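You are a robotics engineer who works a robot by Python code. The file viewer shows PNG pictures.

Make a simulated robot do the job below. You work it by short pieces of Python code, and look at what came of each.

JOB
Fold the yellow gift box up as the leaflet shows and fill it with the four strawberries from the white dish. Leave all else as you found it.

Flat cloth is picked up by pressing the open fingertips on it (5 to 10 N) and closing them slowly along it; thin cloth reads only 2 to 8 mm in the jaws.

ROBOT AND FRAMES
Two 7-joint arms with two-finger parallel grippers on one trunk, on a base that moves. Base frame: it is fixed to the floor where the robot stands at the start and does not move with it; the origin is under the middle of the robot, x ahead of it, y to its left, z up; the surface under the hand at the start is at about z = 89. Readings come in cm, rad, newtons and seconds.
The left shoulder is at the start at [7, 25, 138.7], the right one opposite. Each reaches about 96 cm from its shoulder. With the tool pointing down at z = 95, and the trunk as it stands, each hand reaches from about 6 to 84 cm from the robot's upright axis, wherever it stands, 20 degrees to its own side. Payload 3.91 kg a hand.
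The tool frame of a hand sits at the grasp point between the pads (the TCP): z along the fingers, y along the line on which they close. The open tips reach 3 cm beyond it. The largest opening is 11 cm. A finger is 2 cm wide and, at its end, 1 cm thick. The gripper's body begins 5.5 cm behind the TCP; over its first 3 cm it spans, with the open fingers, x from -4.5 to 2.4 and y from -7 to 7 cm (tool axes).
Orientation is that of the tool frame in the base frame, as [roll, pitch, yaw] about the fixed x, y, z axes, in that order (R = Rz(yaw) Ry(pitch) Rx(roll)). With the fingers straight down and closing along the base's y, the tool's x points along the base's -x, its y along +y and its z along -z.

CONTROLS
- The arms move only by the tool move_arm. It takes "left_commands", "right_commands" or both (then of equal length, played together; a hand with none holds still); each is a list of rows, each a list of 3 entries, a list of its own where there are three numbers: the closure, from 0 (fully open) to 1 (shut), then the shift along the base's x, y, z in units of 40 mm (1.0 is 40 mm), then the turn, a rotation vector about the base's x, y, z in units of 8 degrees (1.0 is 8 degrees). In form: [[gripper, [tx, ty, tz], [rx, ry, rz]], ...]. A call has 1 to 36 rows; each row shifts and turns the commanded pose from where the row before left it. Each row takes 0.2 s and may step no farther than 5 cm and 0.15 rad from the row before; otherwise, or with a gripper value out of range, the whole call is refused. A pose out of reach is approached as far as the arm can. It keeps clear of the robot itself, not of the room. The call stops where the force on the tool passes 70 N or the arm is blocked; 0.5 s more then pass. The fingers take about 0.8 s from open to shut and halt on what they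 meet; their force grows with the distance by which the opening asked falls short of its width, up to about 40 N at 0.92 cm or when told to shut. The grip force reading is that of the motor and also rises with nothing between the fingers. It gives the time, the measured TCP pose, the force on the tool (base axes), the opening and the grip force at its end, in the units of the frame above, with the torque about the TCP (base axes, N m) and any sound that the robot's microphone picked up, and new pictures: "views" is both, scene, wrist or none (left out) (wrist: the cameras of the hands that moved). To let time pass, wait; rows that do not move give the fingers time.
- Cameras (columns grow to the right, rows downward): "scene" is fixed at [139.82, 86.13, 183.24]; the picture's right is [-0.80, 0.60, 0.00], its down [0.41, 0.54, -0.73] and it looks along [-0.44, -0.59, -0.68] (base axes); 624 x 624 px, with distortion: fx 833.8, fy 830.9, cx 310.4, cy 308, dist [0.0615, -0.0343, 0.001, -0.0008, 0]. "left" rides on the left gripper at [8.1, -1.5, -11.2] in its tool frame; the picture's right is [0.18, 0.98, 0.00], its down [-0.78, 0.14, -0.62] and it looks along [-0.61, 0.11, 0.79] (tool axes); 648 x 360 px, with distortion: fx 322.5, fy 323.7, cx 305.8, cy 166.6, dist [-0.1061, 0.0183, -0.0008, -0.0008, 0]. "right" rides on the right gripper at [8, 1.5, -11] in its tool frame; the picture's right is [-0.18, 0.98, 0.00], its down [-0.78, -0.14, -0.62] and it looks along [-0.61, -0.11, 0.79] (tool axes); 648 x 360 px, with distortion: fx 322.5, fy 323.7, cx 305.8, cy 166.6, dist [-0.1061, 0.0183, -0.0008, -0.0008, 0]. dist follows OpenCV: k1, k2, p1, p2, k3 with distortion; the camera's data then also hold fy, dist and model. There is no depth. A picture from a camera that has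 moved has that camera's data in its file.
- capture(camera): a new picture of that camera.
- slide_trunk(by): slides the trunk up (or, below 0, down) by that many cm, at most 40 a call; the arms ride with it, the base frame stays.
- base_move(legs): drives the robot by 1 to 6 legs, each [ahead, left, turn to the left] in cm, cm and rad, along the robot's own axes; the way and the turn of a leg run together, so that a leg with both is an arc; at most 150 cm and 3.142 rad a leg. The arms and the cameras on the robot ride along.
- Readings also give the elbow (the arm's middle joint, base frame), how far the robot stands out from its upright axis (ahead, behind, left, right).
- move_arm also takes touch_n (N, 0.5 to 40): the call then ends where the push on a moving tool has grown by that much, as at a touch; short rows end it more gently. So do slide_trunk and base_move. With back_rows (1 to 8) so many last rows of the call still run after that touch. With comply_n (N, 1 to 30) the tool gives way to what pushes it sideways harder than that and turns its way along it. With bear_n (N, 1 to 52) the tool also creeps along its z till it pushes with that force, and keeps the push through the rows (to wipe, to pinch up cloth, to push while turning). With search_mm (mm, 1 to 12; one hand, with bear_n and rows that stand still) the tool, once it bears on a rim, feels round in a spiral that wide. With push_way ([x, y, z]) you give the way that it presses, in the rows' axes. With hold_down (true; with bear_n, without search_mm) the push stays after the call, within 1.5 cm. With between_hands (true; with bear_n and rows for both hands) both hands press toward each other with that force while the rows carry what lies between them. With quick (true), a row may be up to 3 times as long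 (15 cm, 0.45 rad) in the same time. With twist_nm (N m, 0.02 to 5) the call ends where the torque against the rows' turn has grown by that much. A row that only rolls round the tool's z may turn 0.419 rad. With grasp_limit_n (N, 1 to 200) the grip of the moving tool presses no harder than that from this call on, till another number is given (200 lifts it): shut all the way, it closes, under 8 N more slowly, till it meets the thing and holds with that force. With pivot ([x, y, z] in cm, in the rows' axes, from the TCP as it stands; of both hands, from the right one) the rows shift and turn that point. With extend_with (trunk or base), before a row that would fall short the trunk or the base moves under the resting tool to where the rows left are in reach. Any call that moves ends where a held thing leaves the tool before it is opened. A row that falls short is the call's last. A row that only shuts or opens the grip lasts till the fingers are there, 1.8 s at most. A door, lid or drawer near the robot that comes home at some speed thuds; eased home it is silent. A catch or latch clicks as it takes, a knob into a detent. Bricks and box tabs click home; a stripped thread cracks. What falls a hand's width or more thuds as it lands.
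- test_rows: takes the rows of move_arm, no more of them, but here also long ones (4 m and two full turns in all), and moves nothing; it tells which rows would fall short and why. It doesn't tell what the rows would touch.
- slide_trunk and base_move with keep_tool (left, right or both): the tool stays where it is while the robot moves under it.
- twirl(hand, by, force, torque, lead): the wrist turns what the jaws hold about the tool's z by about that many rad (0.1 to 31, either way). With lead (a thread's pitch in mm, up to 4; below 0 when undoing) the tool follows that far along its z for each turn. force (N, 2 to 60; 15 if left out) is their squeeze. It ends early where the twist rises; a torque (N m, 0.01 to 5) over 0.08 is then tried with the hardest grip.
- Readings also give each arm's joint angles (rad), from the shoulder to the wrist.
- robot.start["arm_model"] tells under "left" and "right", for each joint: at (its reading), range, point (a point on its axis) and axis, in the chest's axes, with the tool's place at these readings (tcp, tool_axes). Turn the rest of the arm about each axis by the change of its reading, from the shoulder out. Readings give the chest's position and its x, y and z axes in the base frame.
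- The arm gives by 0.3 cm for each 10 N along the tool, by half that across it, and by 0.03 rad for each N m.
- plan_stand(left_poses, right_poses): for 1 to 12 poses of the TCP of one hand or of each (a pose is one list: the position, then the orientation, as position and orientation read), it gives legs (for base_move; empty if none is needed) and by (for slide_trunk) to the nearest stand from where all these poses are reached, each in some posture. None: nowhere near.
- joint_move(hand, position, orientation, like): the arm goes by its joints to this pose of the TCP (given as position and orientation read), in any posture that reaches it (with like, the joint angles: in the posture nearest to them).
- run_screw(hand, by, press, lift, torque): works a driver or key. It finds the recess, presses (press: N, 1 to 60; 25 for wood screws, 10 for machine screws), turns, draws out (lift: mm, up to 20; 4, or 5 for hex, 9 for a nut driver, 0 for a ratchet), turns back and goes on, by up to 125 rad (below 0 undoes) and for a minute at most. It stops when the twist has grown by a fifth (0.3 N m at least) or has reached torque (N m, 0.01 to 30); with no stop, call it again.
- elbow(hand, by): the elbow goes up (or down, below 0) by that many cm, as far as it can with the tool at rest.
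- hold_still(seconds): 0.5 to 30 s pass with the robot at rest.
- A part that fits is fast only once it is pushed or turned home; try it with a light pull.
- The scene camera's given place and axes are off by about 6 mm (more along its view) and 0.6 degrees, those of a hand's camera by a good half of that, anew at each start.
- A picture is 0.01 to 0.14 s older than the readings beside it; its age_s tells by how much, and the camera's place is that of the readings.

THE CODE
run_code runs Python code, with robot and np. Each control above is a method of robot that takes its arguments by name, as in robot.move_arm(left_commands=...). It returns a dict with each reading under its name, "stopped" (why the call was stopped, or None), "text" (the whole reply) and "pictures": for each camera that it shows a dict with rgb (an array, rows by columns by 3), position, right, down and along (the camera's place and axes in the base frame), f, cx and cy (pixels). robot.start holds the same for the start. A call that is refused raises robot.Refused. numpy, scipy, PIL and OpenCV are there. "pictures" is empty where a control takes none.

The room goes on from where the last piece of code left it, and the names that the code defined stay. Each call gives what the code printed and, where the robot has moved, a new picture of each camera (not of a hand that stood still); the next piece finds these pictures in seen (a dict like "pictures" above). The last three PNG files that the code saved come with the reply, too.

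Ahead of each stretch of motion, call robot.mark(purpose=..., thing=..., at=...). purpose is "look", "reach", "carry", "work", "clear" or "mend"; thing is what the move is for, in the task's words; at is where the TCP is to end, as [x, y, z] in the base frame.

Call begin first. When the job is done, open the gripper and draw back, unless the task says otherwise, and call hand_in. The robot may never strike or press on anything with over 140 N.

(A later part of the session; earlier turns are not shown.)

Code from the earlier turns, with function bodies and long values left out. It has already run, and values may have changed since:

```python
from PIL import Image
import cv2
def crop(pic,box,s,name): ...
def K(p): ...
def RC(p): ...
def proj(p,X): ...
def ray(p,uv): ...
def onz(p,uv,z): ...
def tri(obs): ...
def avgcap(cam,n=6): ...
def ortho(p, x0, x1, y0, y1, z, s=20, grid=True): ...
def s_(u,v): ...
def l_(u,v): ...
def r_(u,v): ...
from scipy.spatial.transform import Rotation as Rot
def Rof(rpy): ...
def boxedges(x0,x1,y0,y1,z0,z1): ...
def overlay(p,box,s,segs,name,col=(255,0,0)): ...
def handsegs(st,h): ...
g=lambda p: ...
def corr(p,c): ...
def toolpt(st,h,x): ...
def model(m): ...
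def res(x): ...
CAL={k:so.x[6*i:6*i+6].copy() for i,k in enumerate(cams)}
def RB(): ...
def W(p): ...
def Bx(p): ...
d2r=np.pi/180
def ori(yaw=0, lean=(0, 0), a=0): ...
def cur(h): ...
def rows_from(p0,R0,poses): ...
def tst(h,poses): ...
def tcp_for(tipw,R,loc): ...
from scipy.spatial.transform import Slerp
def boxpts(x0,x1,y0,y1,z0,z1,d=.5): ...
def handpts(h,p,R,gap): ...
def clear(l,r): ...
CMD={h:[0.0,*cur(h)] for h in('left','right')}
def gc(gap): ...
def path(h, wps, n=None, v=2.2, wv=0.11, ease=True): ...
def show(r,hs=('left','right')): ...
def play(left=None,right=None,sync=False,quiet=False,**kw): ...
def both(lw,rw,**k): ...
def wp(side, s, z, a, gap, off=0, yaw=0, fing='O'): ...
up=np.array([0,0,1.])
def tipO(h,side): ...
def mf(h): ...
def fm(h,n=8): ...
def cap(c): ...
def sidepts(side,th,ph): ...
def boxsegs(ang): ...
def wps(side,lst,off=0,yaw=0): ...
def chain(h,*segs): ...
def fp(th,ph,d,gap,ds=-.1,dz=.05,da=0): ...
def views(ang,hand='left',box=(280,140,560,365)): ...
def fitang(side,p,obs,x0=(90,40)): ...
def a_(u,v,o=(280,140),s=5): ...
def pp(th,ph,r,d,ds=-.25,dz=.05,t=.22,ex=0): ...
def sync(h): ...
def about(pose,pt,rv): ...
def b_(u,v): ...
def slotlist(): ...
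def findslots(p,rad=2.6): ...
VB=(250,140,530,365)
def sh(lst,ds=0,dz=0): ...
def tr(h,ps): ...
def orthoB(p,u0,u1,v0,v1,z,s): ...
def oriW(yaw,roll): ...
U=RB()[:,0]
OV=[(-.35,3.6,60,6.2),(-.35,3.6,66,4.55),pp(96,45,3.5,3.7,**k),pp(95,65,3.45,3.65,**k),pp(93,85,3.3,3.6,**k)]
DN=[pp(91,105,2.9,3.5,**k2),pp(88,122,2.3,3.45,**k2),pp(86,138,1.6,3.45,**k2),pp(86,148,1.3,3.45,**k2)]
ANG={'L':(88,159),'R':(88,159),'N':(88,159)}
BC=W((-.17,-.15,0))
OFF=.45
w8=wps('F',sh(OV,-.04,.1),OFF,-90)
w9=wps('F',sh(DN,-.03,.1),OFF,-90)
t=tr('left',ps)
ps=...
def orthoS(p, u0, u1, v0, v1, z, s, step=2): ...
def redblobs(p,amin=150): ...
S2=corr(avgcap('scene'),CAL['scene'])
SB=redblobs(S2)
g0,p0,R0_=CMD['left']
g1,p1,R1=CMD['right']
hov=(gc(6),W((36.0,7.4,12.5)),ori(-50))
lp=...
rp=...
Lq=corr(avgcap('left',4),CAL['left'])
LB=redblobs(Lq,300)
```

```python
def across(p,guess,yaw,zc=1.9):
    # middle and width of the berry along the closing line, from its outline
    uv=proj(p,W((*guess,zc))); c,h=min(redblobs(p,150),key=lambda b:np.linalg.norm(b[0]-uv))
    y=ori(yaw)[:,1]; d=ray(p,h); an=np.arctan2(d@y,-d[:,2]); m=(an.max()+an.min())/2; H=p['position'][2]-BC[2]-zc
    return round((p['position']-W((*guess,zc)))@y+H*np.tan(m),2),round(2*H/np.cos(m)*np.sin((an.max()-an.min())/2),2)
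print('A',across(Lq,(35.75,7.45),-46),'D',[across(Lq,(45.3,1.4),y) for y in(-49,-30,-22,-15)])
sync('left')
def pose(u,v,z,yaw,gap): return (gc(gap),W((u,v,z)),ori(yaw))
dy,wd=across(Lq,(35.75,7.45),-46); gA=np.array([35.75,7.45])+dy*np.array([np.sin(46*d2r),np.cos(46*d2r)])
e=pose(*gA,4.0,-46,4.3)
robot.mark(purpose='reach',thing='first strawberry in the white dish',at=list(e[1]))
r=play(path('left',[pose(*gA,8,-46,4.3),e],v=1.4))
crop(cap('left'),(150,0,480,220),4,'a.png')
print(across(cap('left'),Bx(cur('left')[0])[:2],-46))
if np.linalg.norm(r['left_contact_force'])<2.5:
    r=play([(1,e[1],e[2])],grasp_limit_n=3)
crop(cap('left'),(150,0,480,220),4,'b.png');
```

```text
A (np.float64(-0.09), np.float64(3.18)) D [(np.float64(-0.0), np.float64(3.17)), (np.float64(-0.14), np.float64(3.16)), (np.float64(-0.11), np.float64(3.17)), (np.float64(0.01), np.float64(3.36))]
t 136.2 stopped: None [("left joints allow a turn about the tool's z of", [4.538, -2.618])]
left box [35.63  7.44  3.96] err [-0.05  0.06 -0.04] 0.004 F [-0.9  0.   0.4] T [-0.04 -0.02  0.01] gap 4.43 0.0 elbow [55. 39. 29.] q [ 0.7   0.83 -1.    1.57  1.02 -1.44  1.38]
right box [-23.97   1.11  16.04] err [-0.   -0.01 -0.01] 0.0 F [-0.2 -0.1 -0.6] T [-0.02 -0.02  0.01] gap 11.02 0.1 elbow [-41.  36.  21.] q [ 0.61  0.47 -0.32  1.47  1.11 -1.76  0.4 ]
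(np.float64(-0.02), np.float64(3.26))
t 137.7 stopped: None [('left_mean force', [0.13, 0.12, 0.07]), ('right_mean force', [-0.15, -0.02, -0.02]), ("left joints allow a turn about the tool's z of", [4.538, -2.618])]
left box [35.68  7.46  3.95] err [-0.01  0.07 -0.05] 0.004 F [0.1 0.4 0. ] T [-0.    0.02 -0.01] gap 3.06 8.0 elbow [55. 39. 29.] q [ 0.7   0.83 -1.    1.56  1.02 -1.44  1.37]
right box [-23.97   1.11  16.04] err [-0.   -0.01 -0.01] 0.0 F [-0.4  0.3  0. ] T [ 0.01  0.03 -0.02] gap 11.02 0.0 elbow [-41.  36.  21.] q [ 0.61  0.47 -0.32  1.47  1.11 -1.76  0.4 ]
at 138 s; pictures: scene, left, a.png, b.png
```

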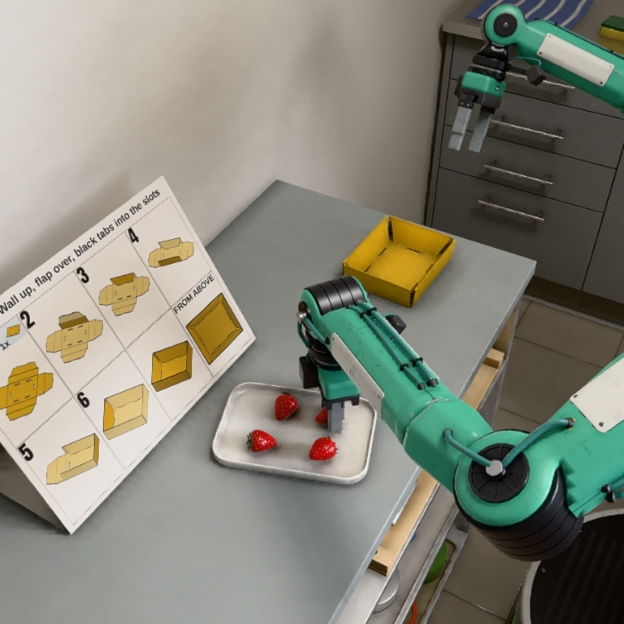

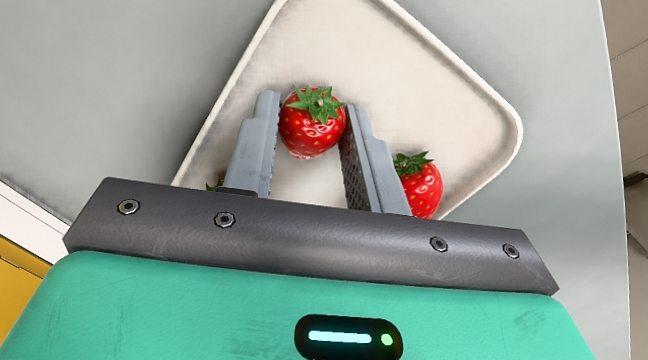

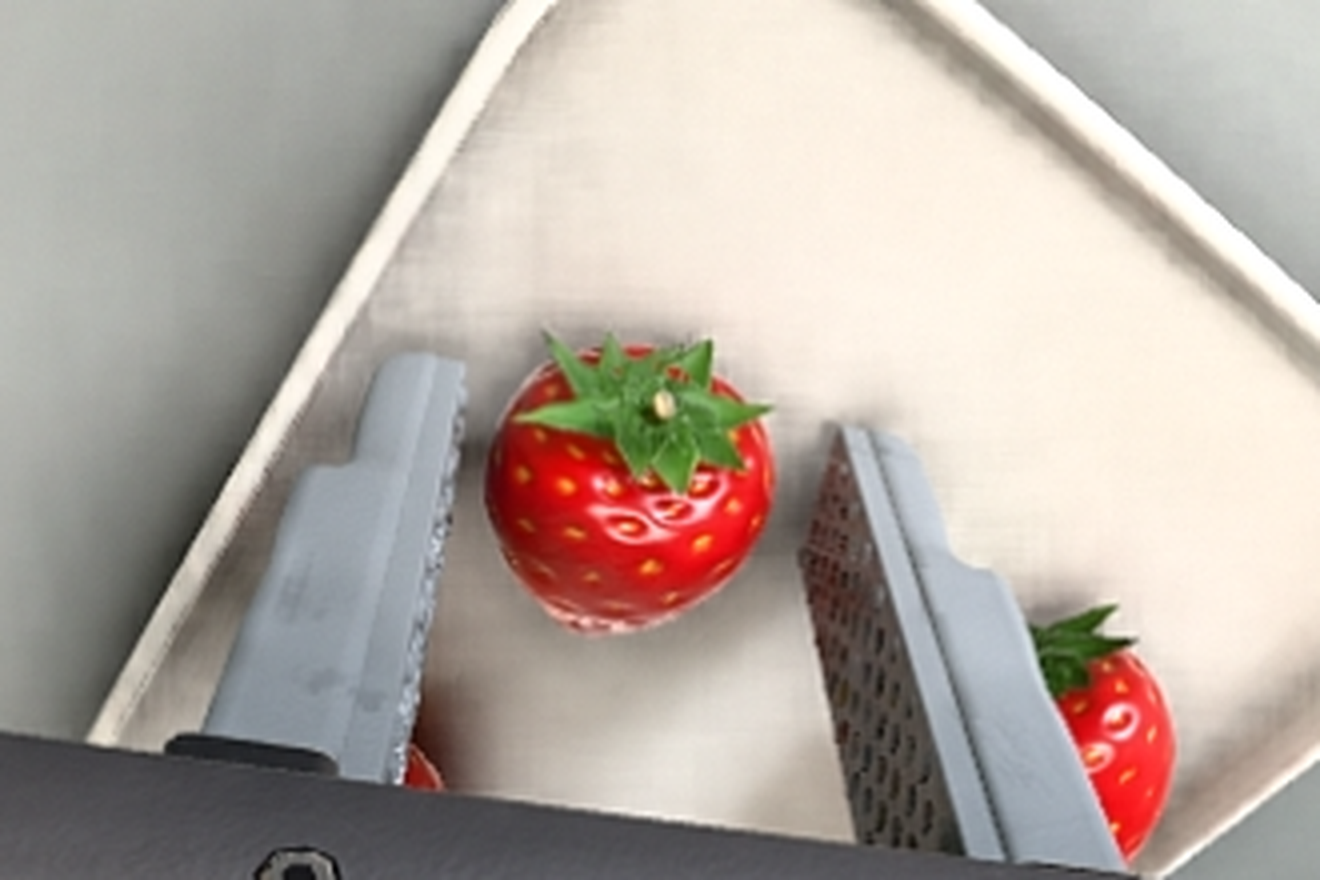

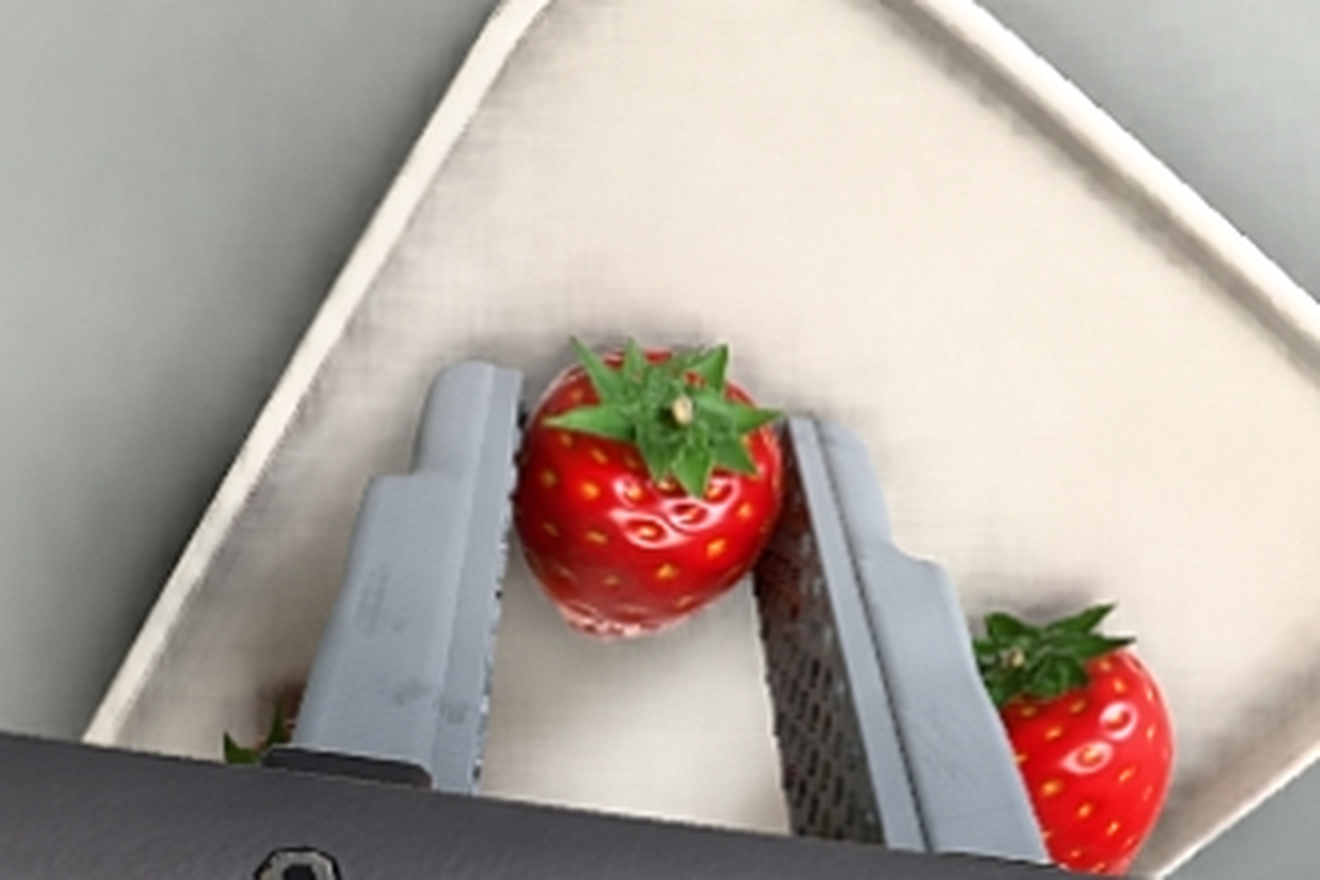

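```python
def arc(a,b,top,n=14):
    # smooth hop from pose a to pose b: up, across, down
    sl=Slerp([0,1],Rot.from_matrix([a[2],b[2]])); out=[]
    pa,pb=a[1].copy(),b[1].copy(); qa,qb=pa.copy(),pb.copy(); qa[2]=qb[2]=BC[2]+top; d=(qb-qa)/np.linalg.norm(qb-qa)
    for p,f in[(qa-up*3.5,0),(qa-up*1.2+d*1.3,.02),(qa+d*4.5,.1),(qb-d*4.5,.9),(qb-up*1.2-d*1.3,.99),(qb-up*3.5,1),(pb,1)]:
        out.append((a[0]+(b[0]-a[0])*f,p,sl(f).as_matrix()))
    return out
def hop(b,top=12):
    w=arc(CMD['left'],b,top)
    return chain('left',(w[:1],dict(v=1.6,ease=False)),(w[1:6],dict(v=3.3,wv=.12))),w[6]
def place(u,v,yaw,name,z=3.9):
    b=(CMD['left'][0],W((u,v,z)),ori(yaw))
    robot.mark(purpose='carry',thing=name+' into the yellow gift box',at=list(b[1]))
    ps,e=hop(b); sv=CMD['left']; CMD['left']=list(ps[-1]); ps+=path('left',[e],n=5); CMD['left']=sv
    r=play(ps,quiet=True); show(r,('left',)); print(across(cap('left'),(u,v),yaw))
    if r['stopped']: sync('left'); return r
    robot.mark(purpose='clear',thing=name,at=list(b[1]))
    r=play([(gc(r['left_finger_gap']+1.0),b[1],b[2])],quiet=True); show(r,('left',)); return r
r=place(-2.8,-1.8,-90,'first strawberry')
```

```text
t 142.7 stopped: None [("left joints allow a turn about the tool's z of", [3.84, -2.269])]
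left box [-3.16 -1.92  3.91] err [-0.36 -0.12  0.01] 0.005 F [ 1.1 -0.8  3.2] T [ 0.02 -0.07 -0.01] gap 3.11 6.2 elbow [23. 24. 29.] q [ 1.   -0.03 -1.25  0.87  0.92 -1.44  0.86]
(np.float64(-0.11), np.float64(3.3))
t 144.1 stopped: None [('left_mean force', [-0.19, -0.39, 0.44]), ('right_mean force', [-0.14, 0.03, 0.24]), ("left joints allow a turn about the tool's z of", [3.84, -2.269])]
left box [-3.06 -1.88  3.81] err [-0.26 -0.08 -0.09] 0.002 F [ 0.1  0.7 -1.2] T [ 0.01 -0.01  0.02] gap 4.1 0.3 elbow [24. 24. 29.] q [ 1.   -0.03 -1.25  0.87  0.93 -1.44  0.85]
at 144 s; pictures: scene, left
```

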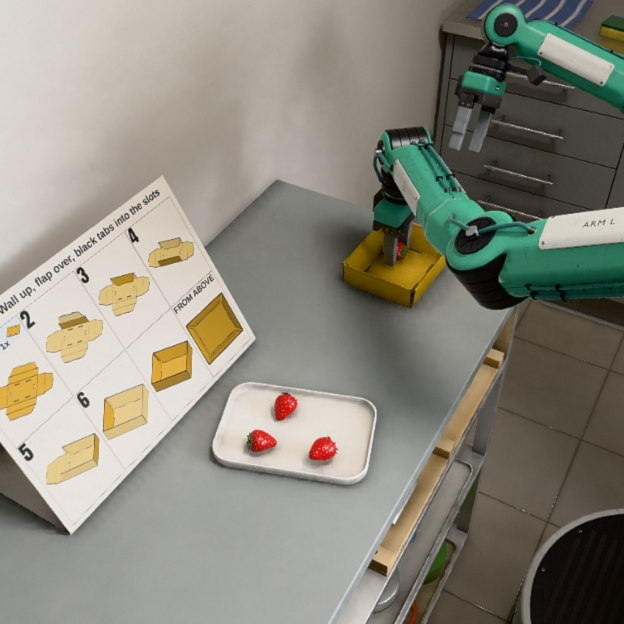

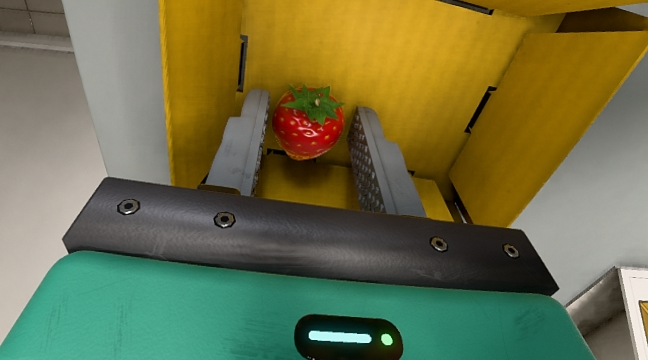

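```python
def approach(gs,yaw,name):
    b=pose(*gs,4.0,yaw,4.4)
    robot.mark(purpose='reach',thing=name+' in the white dish',at=list(b[1]))
    ps,e=hop(b,top=11.5); r=play(ps,quiet=True); show(r,('left',)); sync('left')
    p=cap('left'); print(across(p,gs,yaw))
    im=orthoS(p,gs[0]-7,gs[0]+7,gs[1]-7,gs[1]+7,1.9,60); R=RB().T@ori(yaw)
    for sg_ in(1,-1):
        q=np.array([(R@[x,sg_*y,0])[:2] for x,y in[(-1,2.2),(1,2.2),(1,3.2),(-1,3.2)]])
        cv2.polylines(im,[np.int32(np.c_[(7-q[:,0])*60,(7+q[:,1])*60])],True,(0,200,0),2)
    Image.fromarray(im).save('a.png'); return across(p,gs,yaw)
def grab(gs,yaw,dy,wd):
    c=np.array(gs)+dy*np.array([-np.sin(yaw*d2r),np.cos(yaw*d2r)]); e=pose(*c,4.0,yaw,4.4)
    r=play(path('left',[e],n=5),quiet=True); show(r,('left',)); print(across(cap('left'),Bx(cur('left')[0])[:2],yaw))
    if np.linalg.norm(r['left_contact_force'])>2.5: return False
    r=play([(gc(wd-.45),e[1],e[2])],grasp_limit_n=2.5,quiet=True); show(r,('left',))
    crop(cap('left'),(150,0,480,220),3,'b.png')
    return r['left_finger_gap']>wd-.38 and r['left_grasp_force']>1.8
gC=(41.95,9.8); dy,wd=approach(gC,-14,'second strawberry')
```

```text
t 149.2 stopped: None [("left joints allow a turn about the tool's z of", [4.887, -1.222])]
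left box [41.84  9.69  7.85] err [-0.11 -0.11 -0.15] 0.006 F [ 0.1  0.8 -0.3] T [-0.02  0.01 -0.02] gap 4.41 0.0 elbow [59. 43. 31.] q [ 0.62  0.96 -0.85  1.66  1.07 -1.49  1.85]
(np.float64(0.14), np.float64(3.24))
at 149 s; pictures: scene, left, a.png
```

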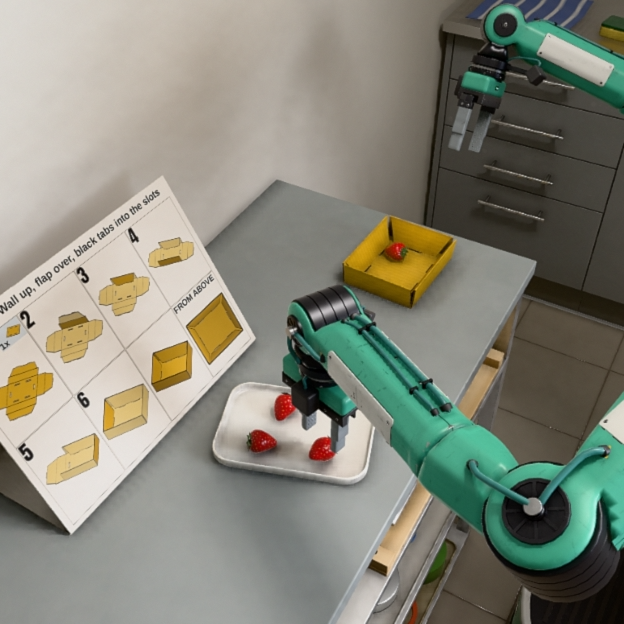

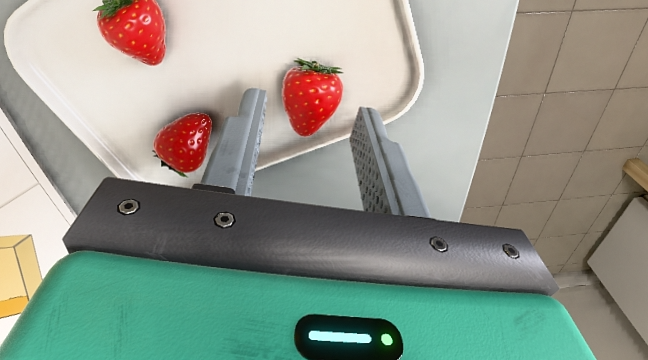

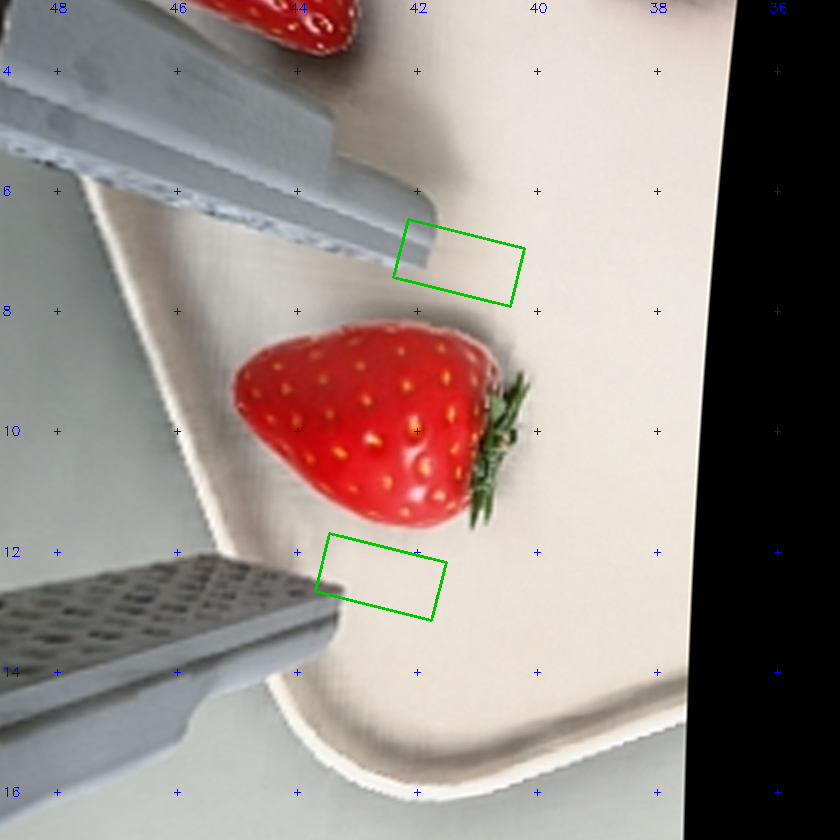

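```python
Lc=cap('left')
if grab((42.15,9.75),-14,dy,wd):
    r=place(2.9,-1.6,-90,'second strawberry',z=4.08)
    crop(cap('left'),(100,0,540,220),2.5,'c.png')
    if not r['stopped']:
        gB=(37.7,.75); dy,wd=approach(gB,-8,'third strawberry')
```

```text
t 150.5 stopped: None [("left joints allow a turn about the tool's z of", [4.887, -1.222])]
left box [42.29 10.06  4.17] err [0.1  0.18 0.17] 0.007 F [-0.8  0.9  0.5] T [0.01 0.01 0.  ] gap 4.41 0.0 elbow [58. 43. 30.] q [ 0.58  0.93 -0.86  1.6   1.03 -1.43  1.83]
(np.float64(-0.2), np.float64(3.29))
t 151.7 stopped: None [('left_mean force', [-0.32, 0.08, -0.05]), ('right_mean force', [-0.05, 0.27, -0.01]), ("left joints allow a turn about the tool's z of", [4.887, -1.222])]
left box [42.33  9.96  4.01] err [0.15 0.07 0.01] 0.005 F [-0.3  0.1 -0.6] T [-0.01  0.    0.01] gap 3.25 2.4 elbow [58. 43. 30.] q [ 0.58  0.93 -0.86  1.59  1.04 -1.43  1.83]
t 157.6 stopped: None [("left joints allow a turn about the tool's z of", [3.84, -2.618])]
left box [ 3.08 -1.41  3.8 ] err [ 0.18  0.19 -0.28] 0.004 F [-0.3 -0.4  0. ] T [-0.01  0.    0.03] gap 3.25 1.8 elbow [30. 24. 28.] q [ 0.98  0.12 -1.24  1.03  0.94 -1.47  0.85]
(np.float64(0.44), np.float64(3.63))
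t 158.3 stopped: None [('left_mean force', [0.23, 0.25, 0.4]), ('right_mean force', [0.17, 0.15, 0.3]), ("left joints allow a turn about the tool's z of", [3.84, -2.618])]
left box [ 3.04 -1.39  3.83] err [ 0.14  0.21 -0.25] 0.005 F [-0.3 -0.3  0.6] T [-0.   -0.01  0.02] gap 4.24 0.1 elbow [30. 24. 28.] q [ 0.98  0.12 -1.24  1.03  0.94 -1.47  0.85]
t 162.9 stopped: None [("left joints allow a turn about the tool's z of", [4.887, -2.094])]
left box [37.91  0.92  8.1 ] err [0.21 0.17 0.1 ] 0.007 F [ 0.7 -0.5  0.3] T [ 0.01  0.01 -0.02] gap 4.24 0.1 elbow [53. 36. 29.] q [ 0.78  0.73 -0.87  1.38  1.01 -1.56  1.88]
(np.float64(-0.03), np.float64(3.18))
at 163 s; pictures: scene, left, b.png, c.png, a.png
```

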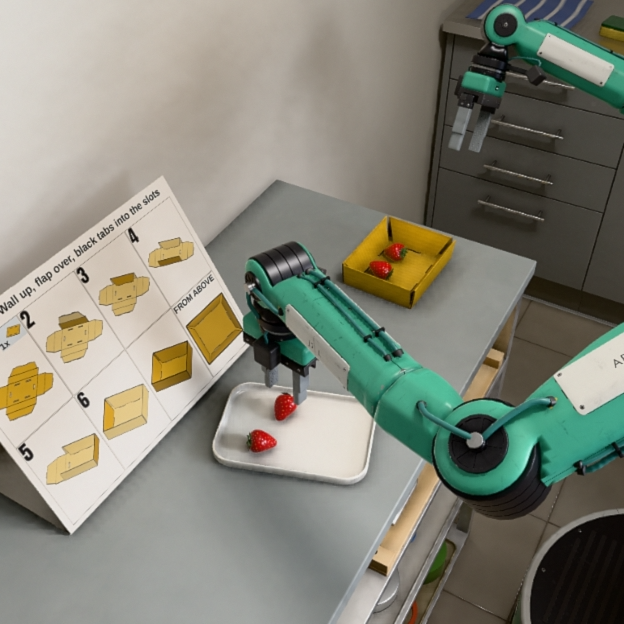

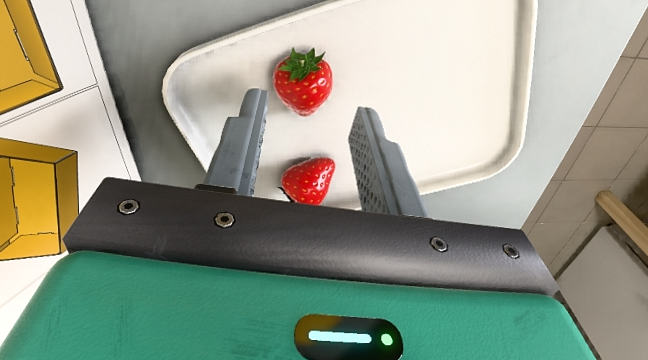

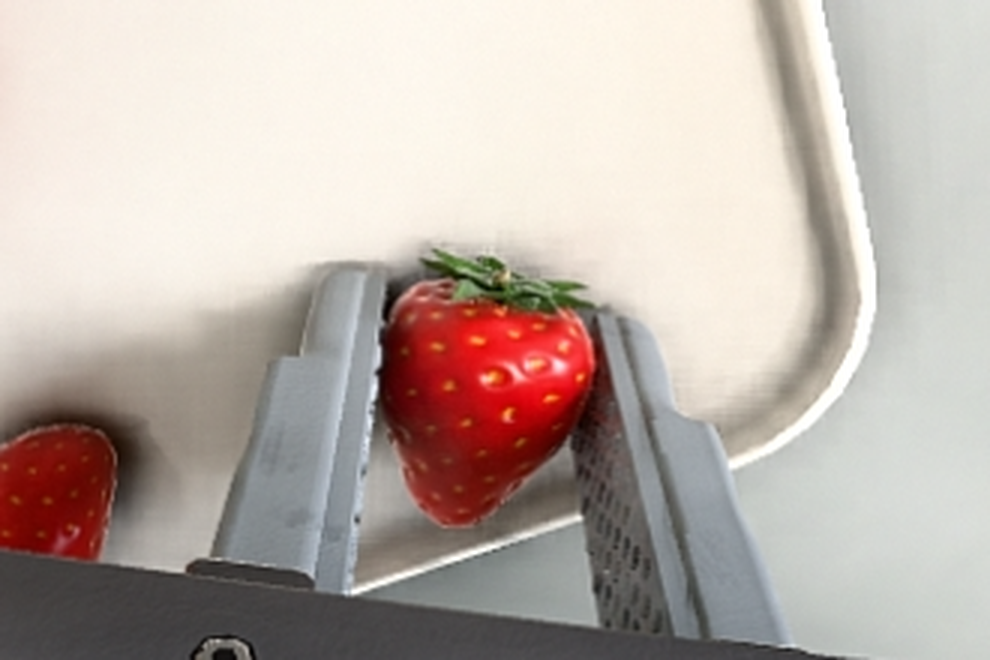

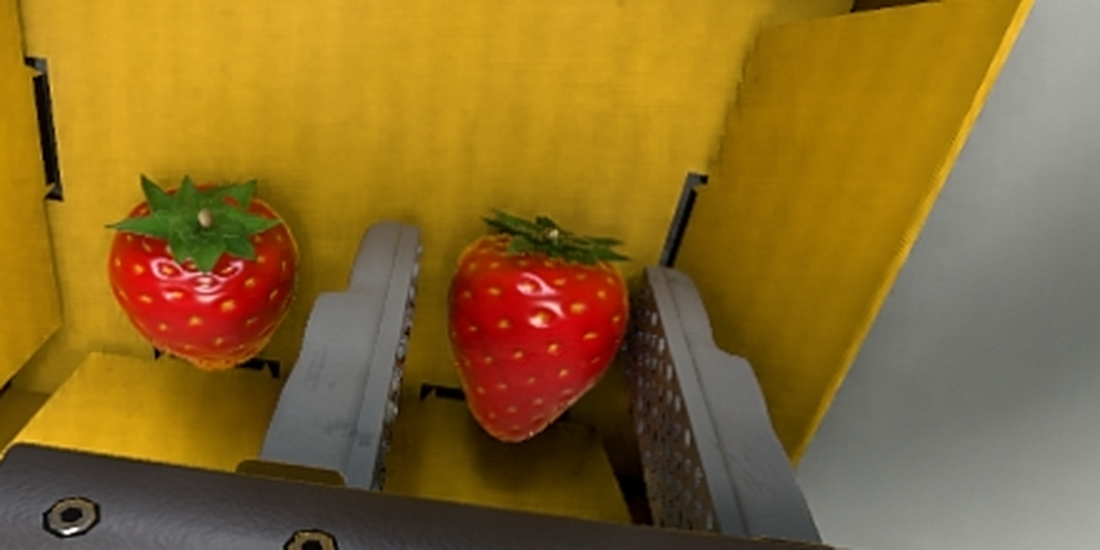

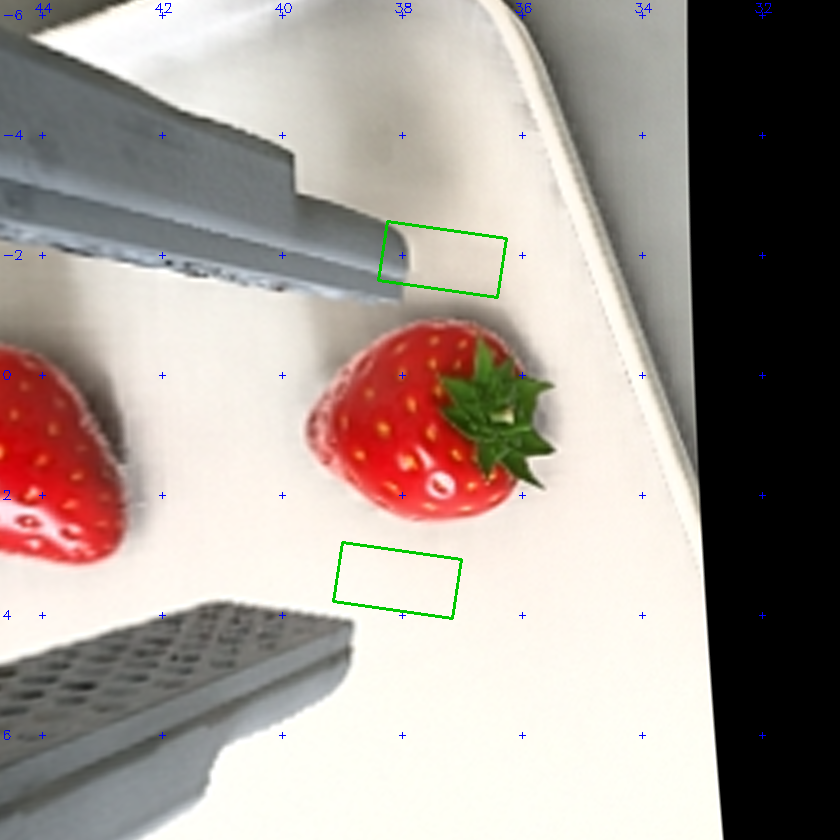

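```python
def inbox():
    p=cap('scene'); return [Bx(onz(p,c,90.7)[0])[:2].round(2) for c,h in redblobs(p,40)]
print(inbox(),findslots(cap('scene')),findslots(cap('right')))
def grab(gs,yaw,dy,wd):
    c=np.array(gs)+dy*np.array([-np.sin(yaw*d2r),np.cos(yaw*d2r)]); e=pose(*c,4.0,yaw,4.4)
    r=play(path('left',[e],n=5),quiet=True); show(r,('left',)); print(across(cap('left'),Bx(cur('left')[0])[:2],yaw))
    if np.linalg.norm(r['left_contact_force'])>2.5: return False
    r=play([(gc(wd-.45),e[1],e[2])],grasp_limit_n=3,quiet=True); show(r,('left',))
    crop(cap('left'),(150,0,480,220),3,'b.png')
    return r['left_finger_gap']>wd-.38 and r['left_grasp_force']>1.8
if grab(gB,-8,dy,wd):
    r=place(-2.6,2.6,-90,'third strawberry',z=4.05)
    crop(cap('left'),(100,0,540,220),2.5,'c.png')
    if not r['stopped']:
        gD=(45.3,1.3); dy,wd=approach(gD,-26,'fourth strawberry'); print(inbox())
```

```text
[array([57.41, 30.75]), array([45.27,  1.27]), array([38.2 ,  0.53]), array([ 2.8 , -2.04]), array([-2.79, -2.11])] {} {}
t 164.2 stopped: None [("left joints allow a turn about the tool's z of", [4.887, -1.222])]
left box [37.42  0.8   4.07] err [-0.28  0.08  0.07] 0.003 F [ 0.7 -0.8  0.3] T [ 0.02 -0.02  0.02] gap 4.24 0.0 elbow [51. 36. 27.] q [ 0.75  0.69 -0.89  1.31  0.97 -1.49  1.86]
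(np.float64(-0.03), np.float64(3.27))
t 165.4 stopped: None [('left_mean force', [0.34, -0.02, 0.04]), ('right_mean force', [0.19, 0.04, -0.02]), ("left joints allow a turn about the tool's z of", [4.887, -1.222])]
left box [37.36  0.79  4.05] err [-0.34  0.07  0.05] 0.008 F [ 0.1 -0.9 -0.4] T [ 0.01 -0.01  0.01] gap 3.12 5.8 elbow [51. 36. 28.] q [ 0.74  0.7  -0.88  1.32  0.97 -1.48  1.86]
t 170.7 stopped: None [("left joints allow a turn about the tool's z of", [4.014, -2.443])]
left box [-2.92  2.86  3.98] err [-0.32  0.26 -0.07] 0.008 F [ 0.3 -0.4  0.8] T [-0.   -0.01  0.03] gap 3.12 5.4 elbow [27. 25. 28.] q [ 0.96  0.06 -1.29  1.11  0.93 -1.48  1.  ]
(np.float64(-0.03), np.float64(3.55))
t 171.8 stopped: None [('left_mean force', [-0.01, -0.15, 0.03]), ('right_mean force', [-0.13, -0.04, -0.03]), ("left joints allow a turn about the tool's z of", [4.014, -2.443])]
left box [-2.86  2.7   4.  ] err [-0.26  0.1  -0.05] 0.008 F [ 0.4 -0.1  0.1] T [ 0.02  0.   -0.03] gap 4.11 0.1 elbow [27. 25. 28.] q [ 0.96  0.06 -1.29  1.12  0.93 -1.48  1.  ]
t 177.1 stopped: None [("left joints allow a turn about the tool's z of", [4.538, -2.793])]
left box [45.2   1.23  7.93] err [-0.1  -0.07 -0.07] 0.008 F [-0.4 -0.4  0.9] T [0.03 0.01 0.01] gap 4.42 0.0 elbow [56. 37. 31.] q [ 0.79  0.84 -0.9   1.32  1.09 -1.48  1.46]
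(np.float64(-0.0), np.float64(3.2))
[array([57.41, 30.75]), array([45.38,  1.23]), array([ 2.82, -2.08]), array([-2.51,  2.17]), array([-2.8 , -2.13])]
at 177 s; pictures: scene, left, b.png, c.png, a.png
```

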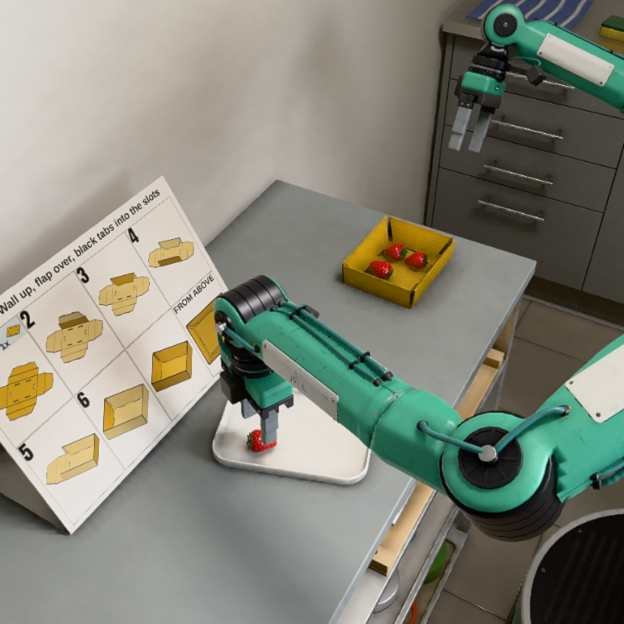

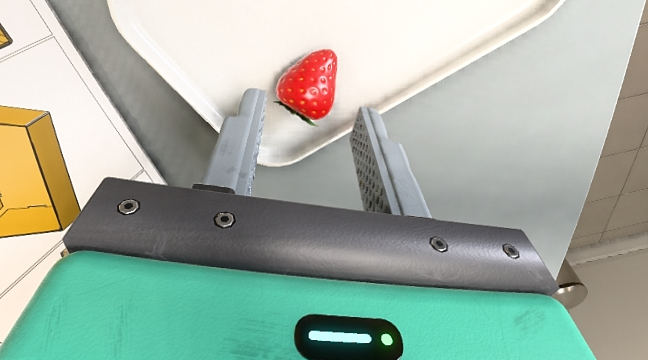

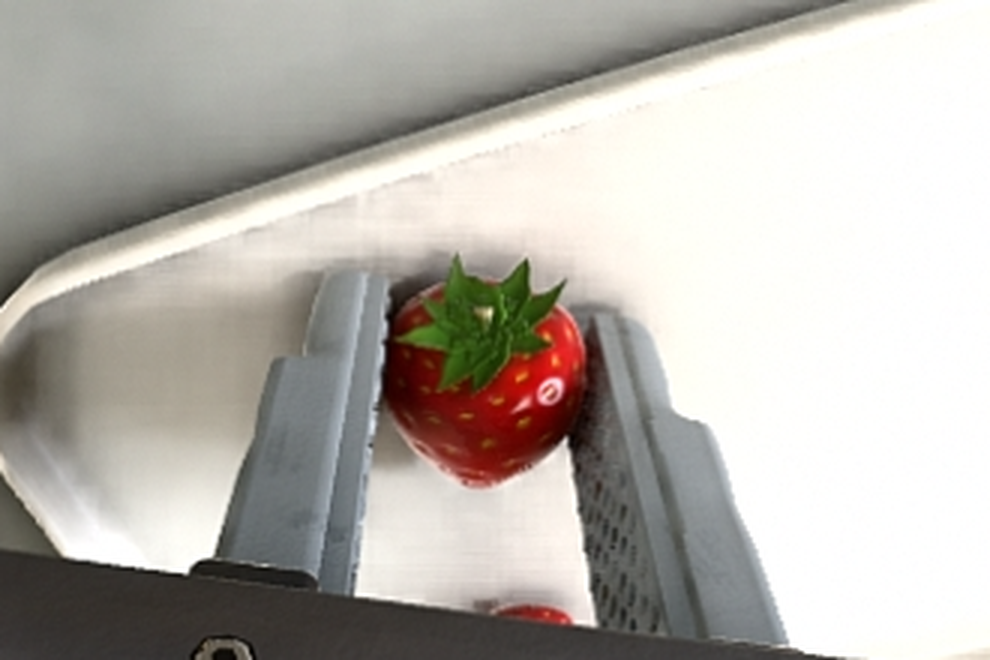

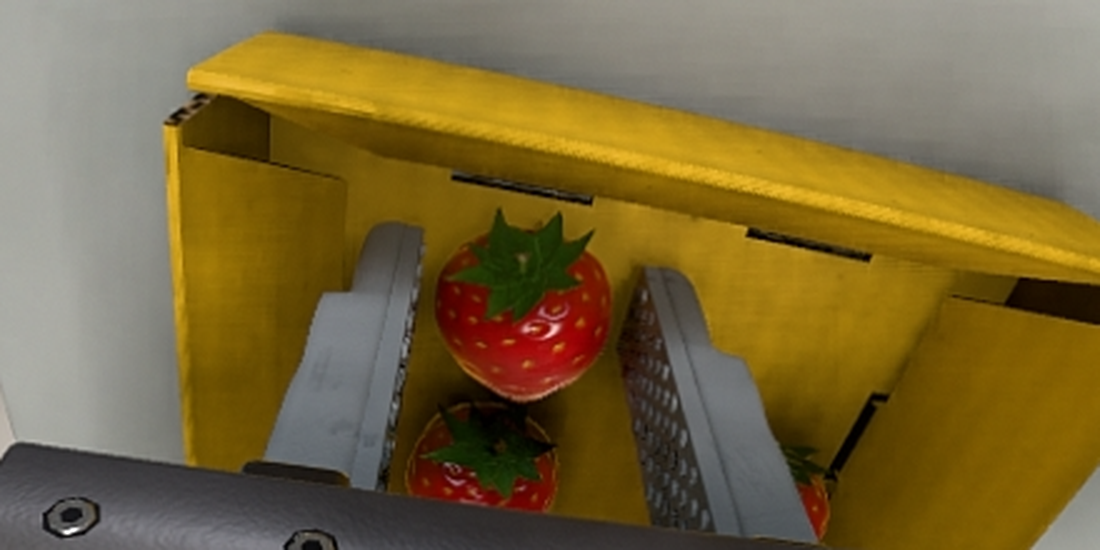

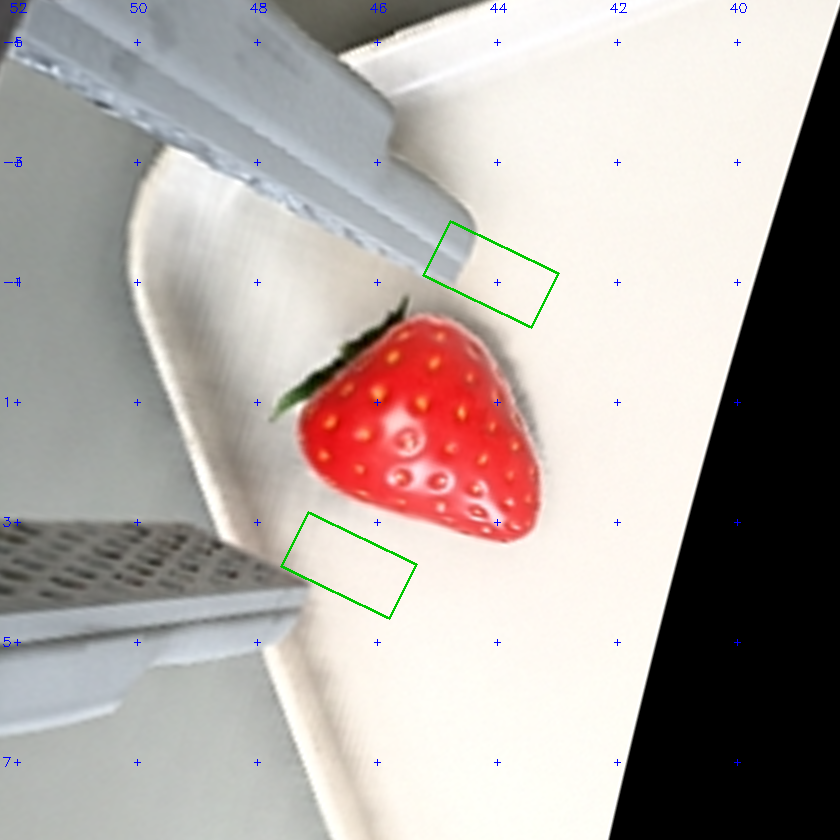

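```python
if grab((45.38,1.22),-26,dy,wd):
    r=place(2.6,2.3,-90,'fourth strawberry',z=4.0)
    crop(cap('left'),(100,0,540,220),2.5,'c.png')
    if not r['stopped']:
        g0,p0,R0_=CMD['left']; e=pose(24,9,18,-90,11)
        robot.mark(purpose='clear',thing='filled yellow gift box',at=list(e[1]))
        r=play(path('left',[(g0,p0+up*5,R0_),pose(3.5,2.5,14,-90,9)],v=1.8),quiet=True)
        crop(g(cap('left')),(80,0,500,200),3.5,'b.png')
        r=play(path('left',[e],v=3)); print(inbox())
        crop(avgcap('scene'),(320,195,480,325),7,'a.png')
```

```text
t 178.5 stopped: None [("left joints allow a turn about the tool's z of", [4.363, -2.618])]
left box [45.31  1.42  4.01] err [-0.07  0.2   0.01] 0.002 F [-0.  -0.6  0.6] T [-0.01  0.   -0.01] gap 4.42 0.0 elbow [55. 37. 30.] q [ 0.76  0.8  -0.91  1.25  1.06 -1.42  1.42]
(np.float64(-0.14), np.float64(3.28))
t 179.7 stopped: None [('left_mean force', [-0.22, -0.01, 0.01]), ('right_mean force', [0.0, -0.25, -0.1]), ("left joints allow a turn about the tool's z of", [4.363, -2.618])]
left box [45.35  1.41  4.04] err [-0.03  0.19  0.04] 0.002 F [-0.9 -0.6 -0.5] T [0.01 0.03 0.02] gap 3.2 2.7 elbow [54. 37. 30.] q [ 0.76  0.8  -0.91  1.25  1.06 -1.42  1.42]
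t 185.0 stopped: None [("left joints allow a turn about the tool's z of", [4.014, -2.443])]
left box [2.23 2.3  4.04] err [-0.37 -0.    0.04] 0.003 F [-0.3 -0.5 -0.8] T [-0.01  0.01 -0.02] gap 3.2 3.1 elbow [32. 25. 27.] q [ 0.95  0.17 -1.26  1.2   0.93 -1.5   0.96]
(np.float64(0.07), np.float64(3.53))
t 186.3 stopped: None [('left_mean force', [0.04, 0.22, 0.02]), ('right_mean force', [-0.13, -0.08, -0.21]), ("left joints allow a turn about the tool's z of", [4.014, -2.443])]
left box [2.53 2.46 4.06] err [-0.07  0.16  0.06] 0.004 F [ 0.5 -0.3  0.1] T [ 0.02  0.   -0.02] gap 4.19 0.0 elbow [32. 25. 27.] q [ 0.94  0.17 -1.26  1.2   0.93 -1.5   0.96]
t 190.4 stopped: None [("left joints allow a turn about the tool's z of", [4.014, -2.269])]
left box [23.81  9.   17.98] err [-0.19 -0.   -0.02] 0.003 F [ 0.2  1.4 -0.5] T [ 0.01 -0.    0.02] gap 10.82 0.1 elbow [53. 32. 33.] q [ 0.95  0.74 -1.08  1.83  1.14 -1.71  0.94]
right box [-24.     1.15  16.04] err [-0.03  0.03 -0.01] 0.0 F [-0.7  0.1  0.1] T [-0.03  0.    0.01] gap 11.02 0.1 elbow [-41.  36.  21.] q [ 0.61  0.47 -0.32  1.47  1.11 -1.76  0.4 ]
[array([57.41, 30.75])]
at 190 s; pictures: scene, left, c.png, b.png, a.png
```

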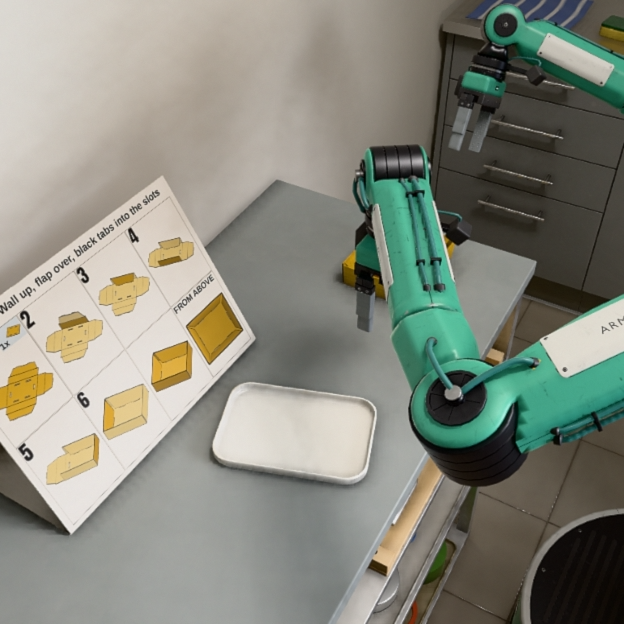

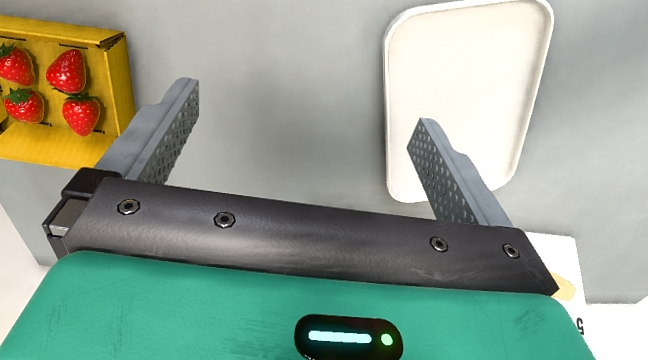

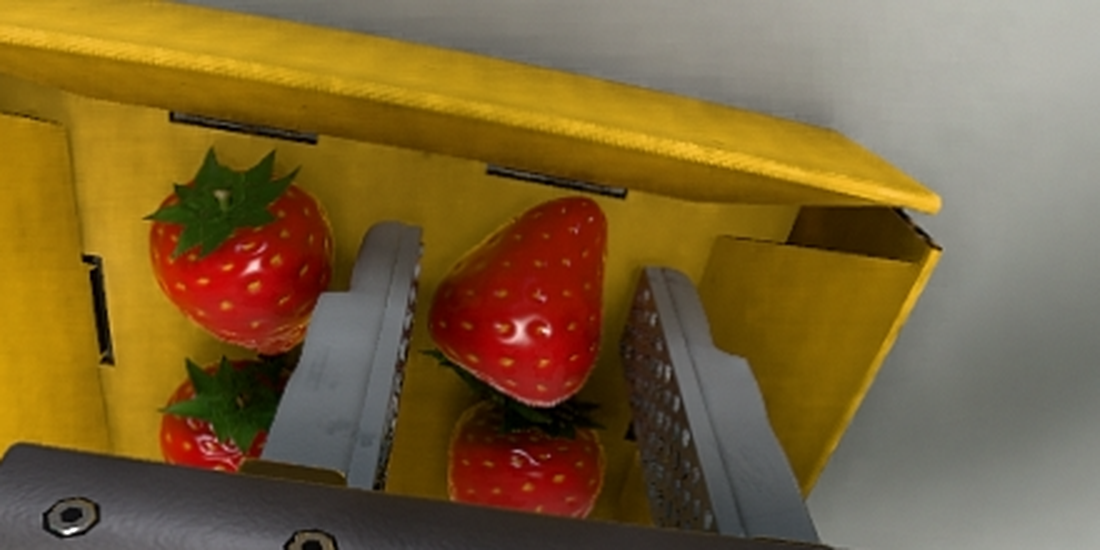

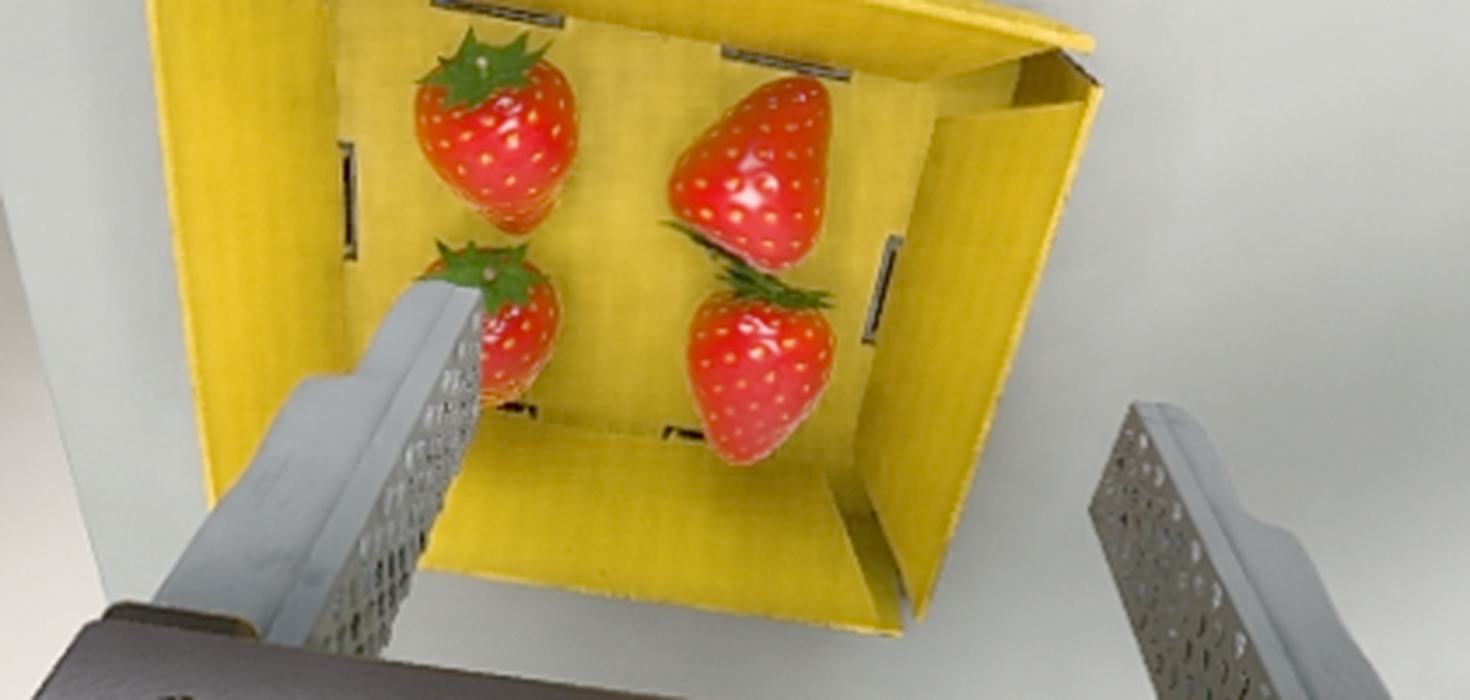

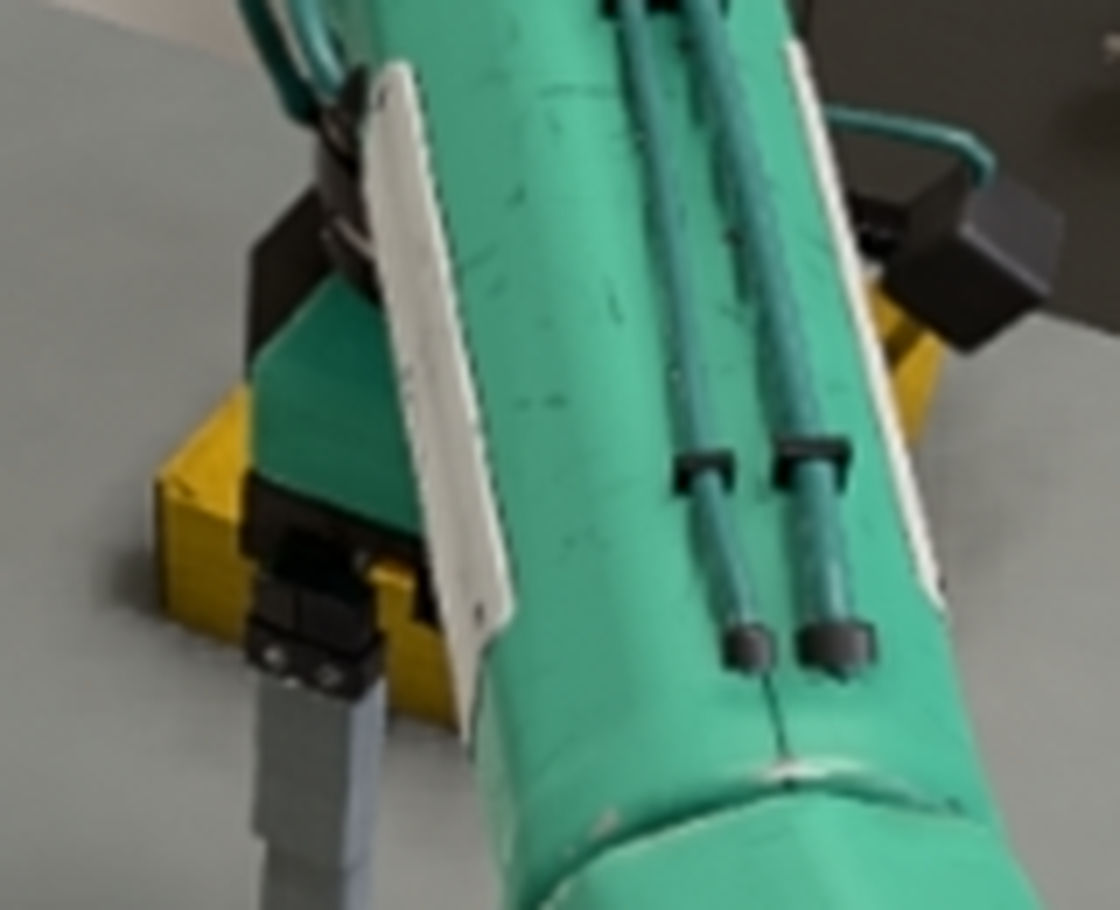

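Request:
hand_in()

```text
Handed in.
```

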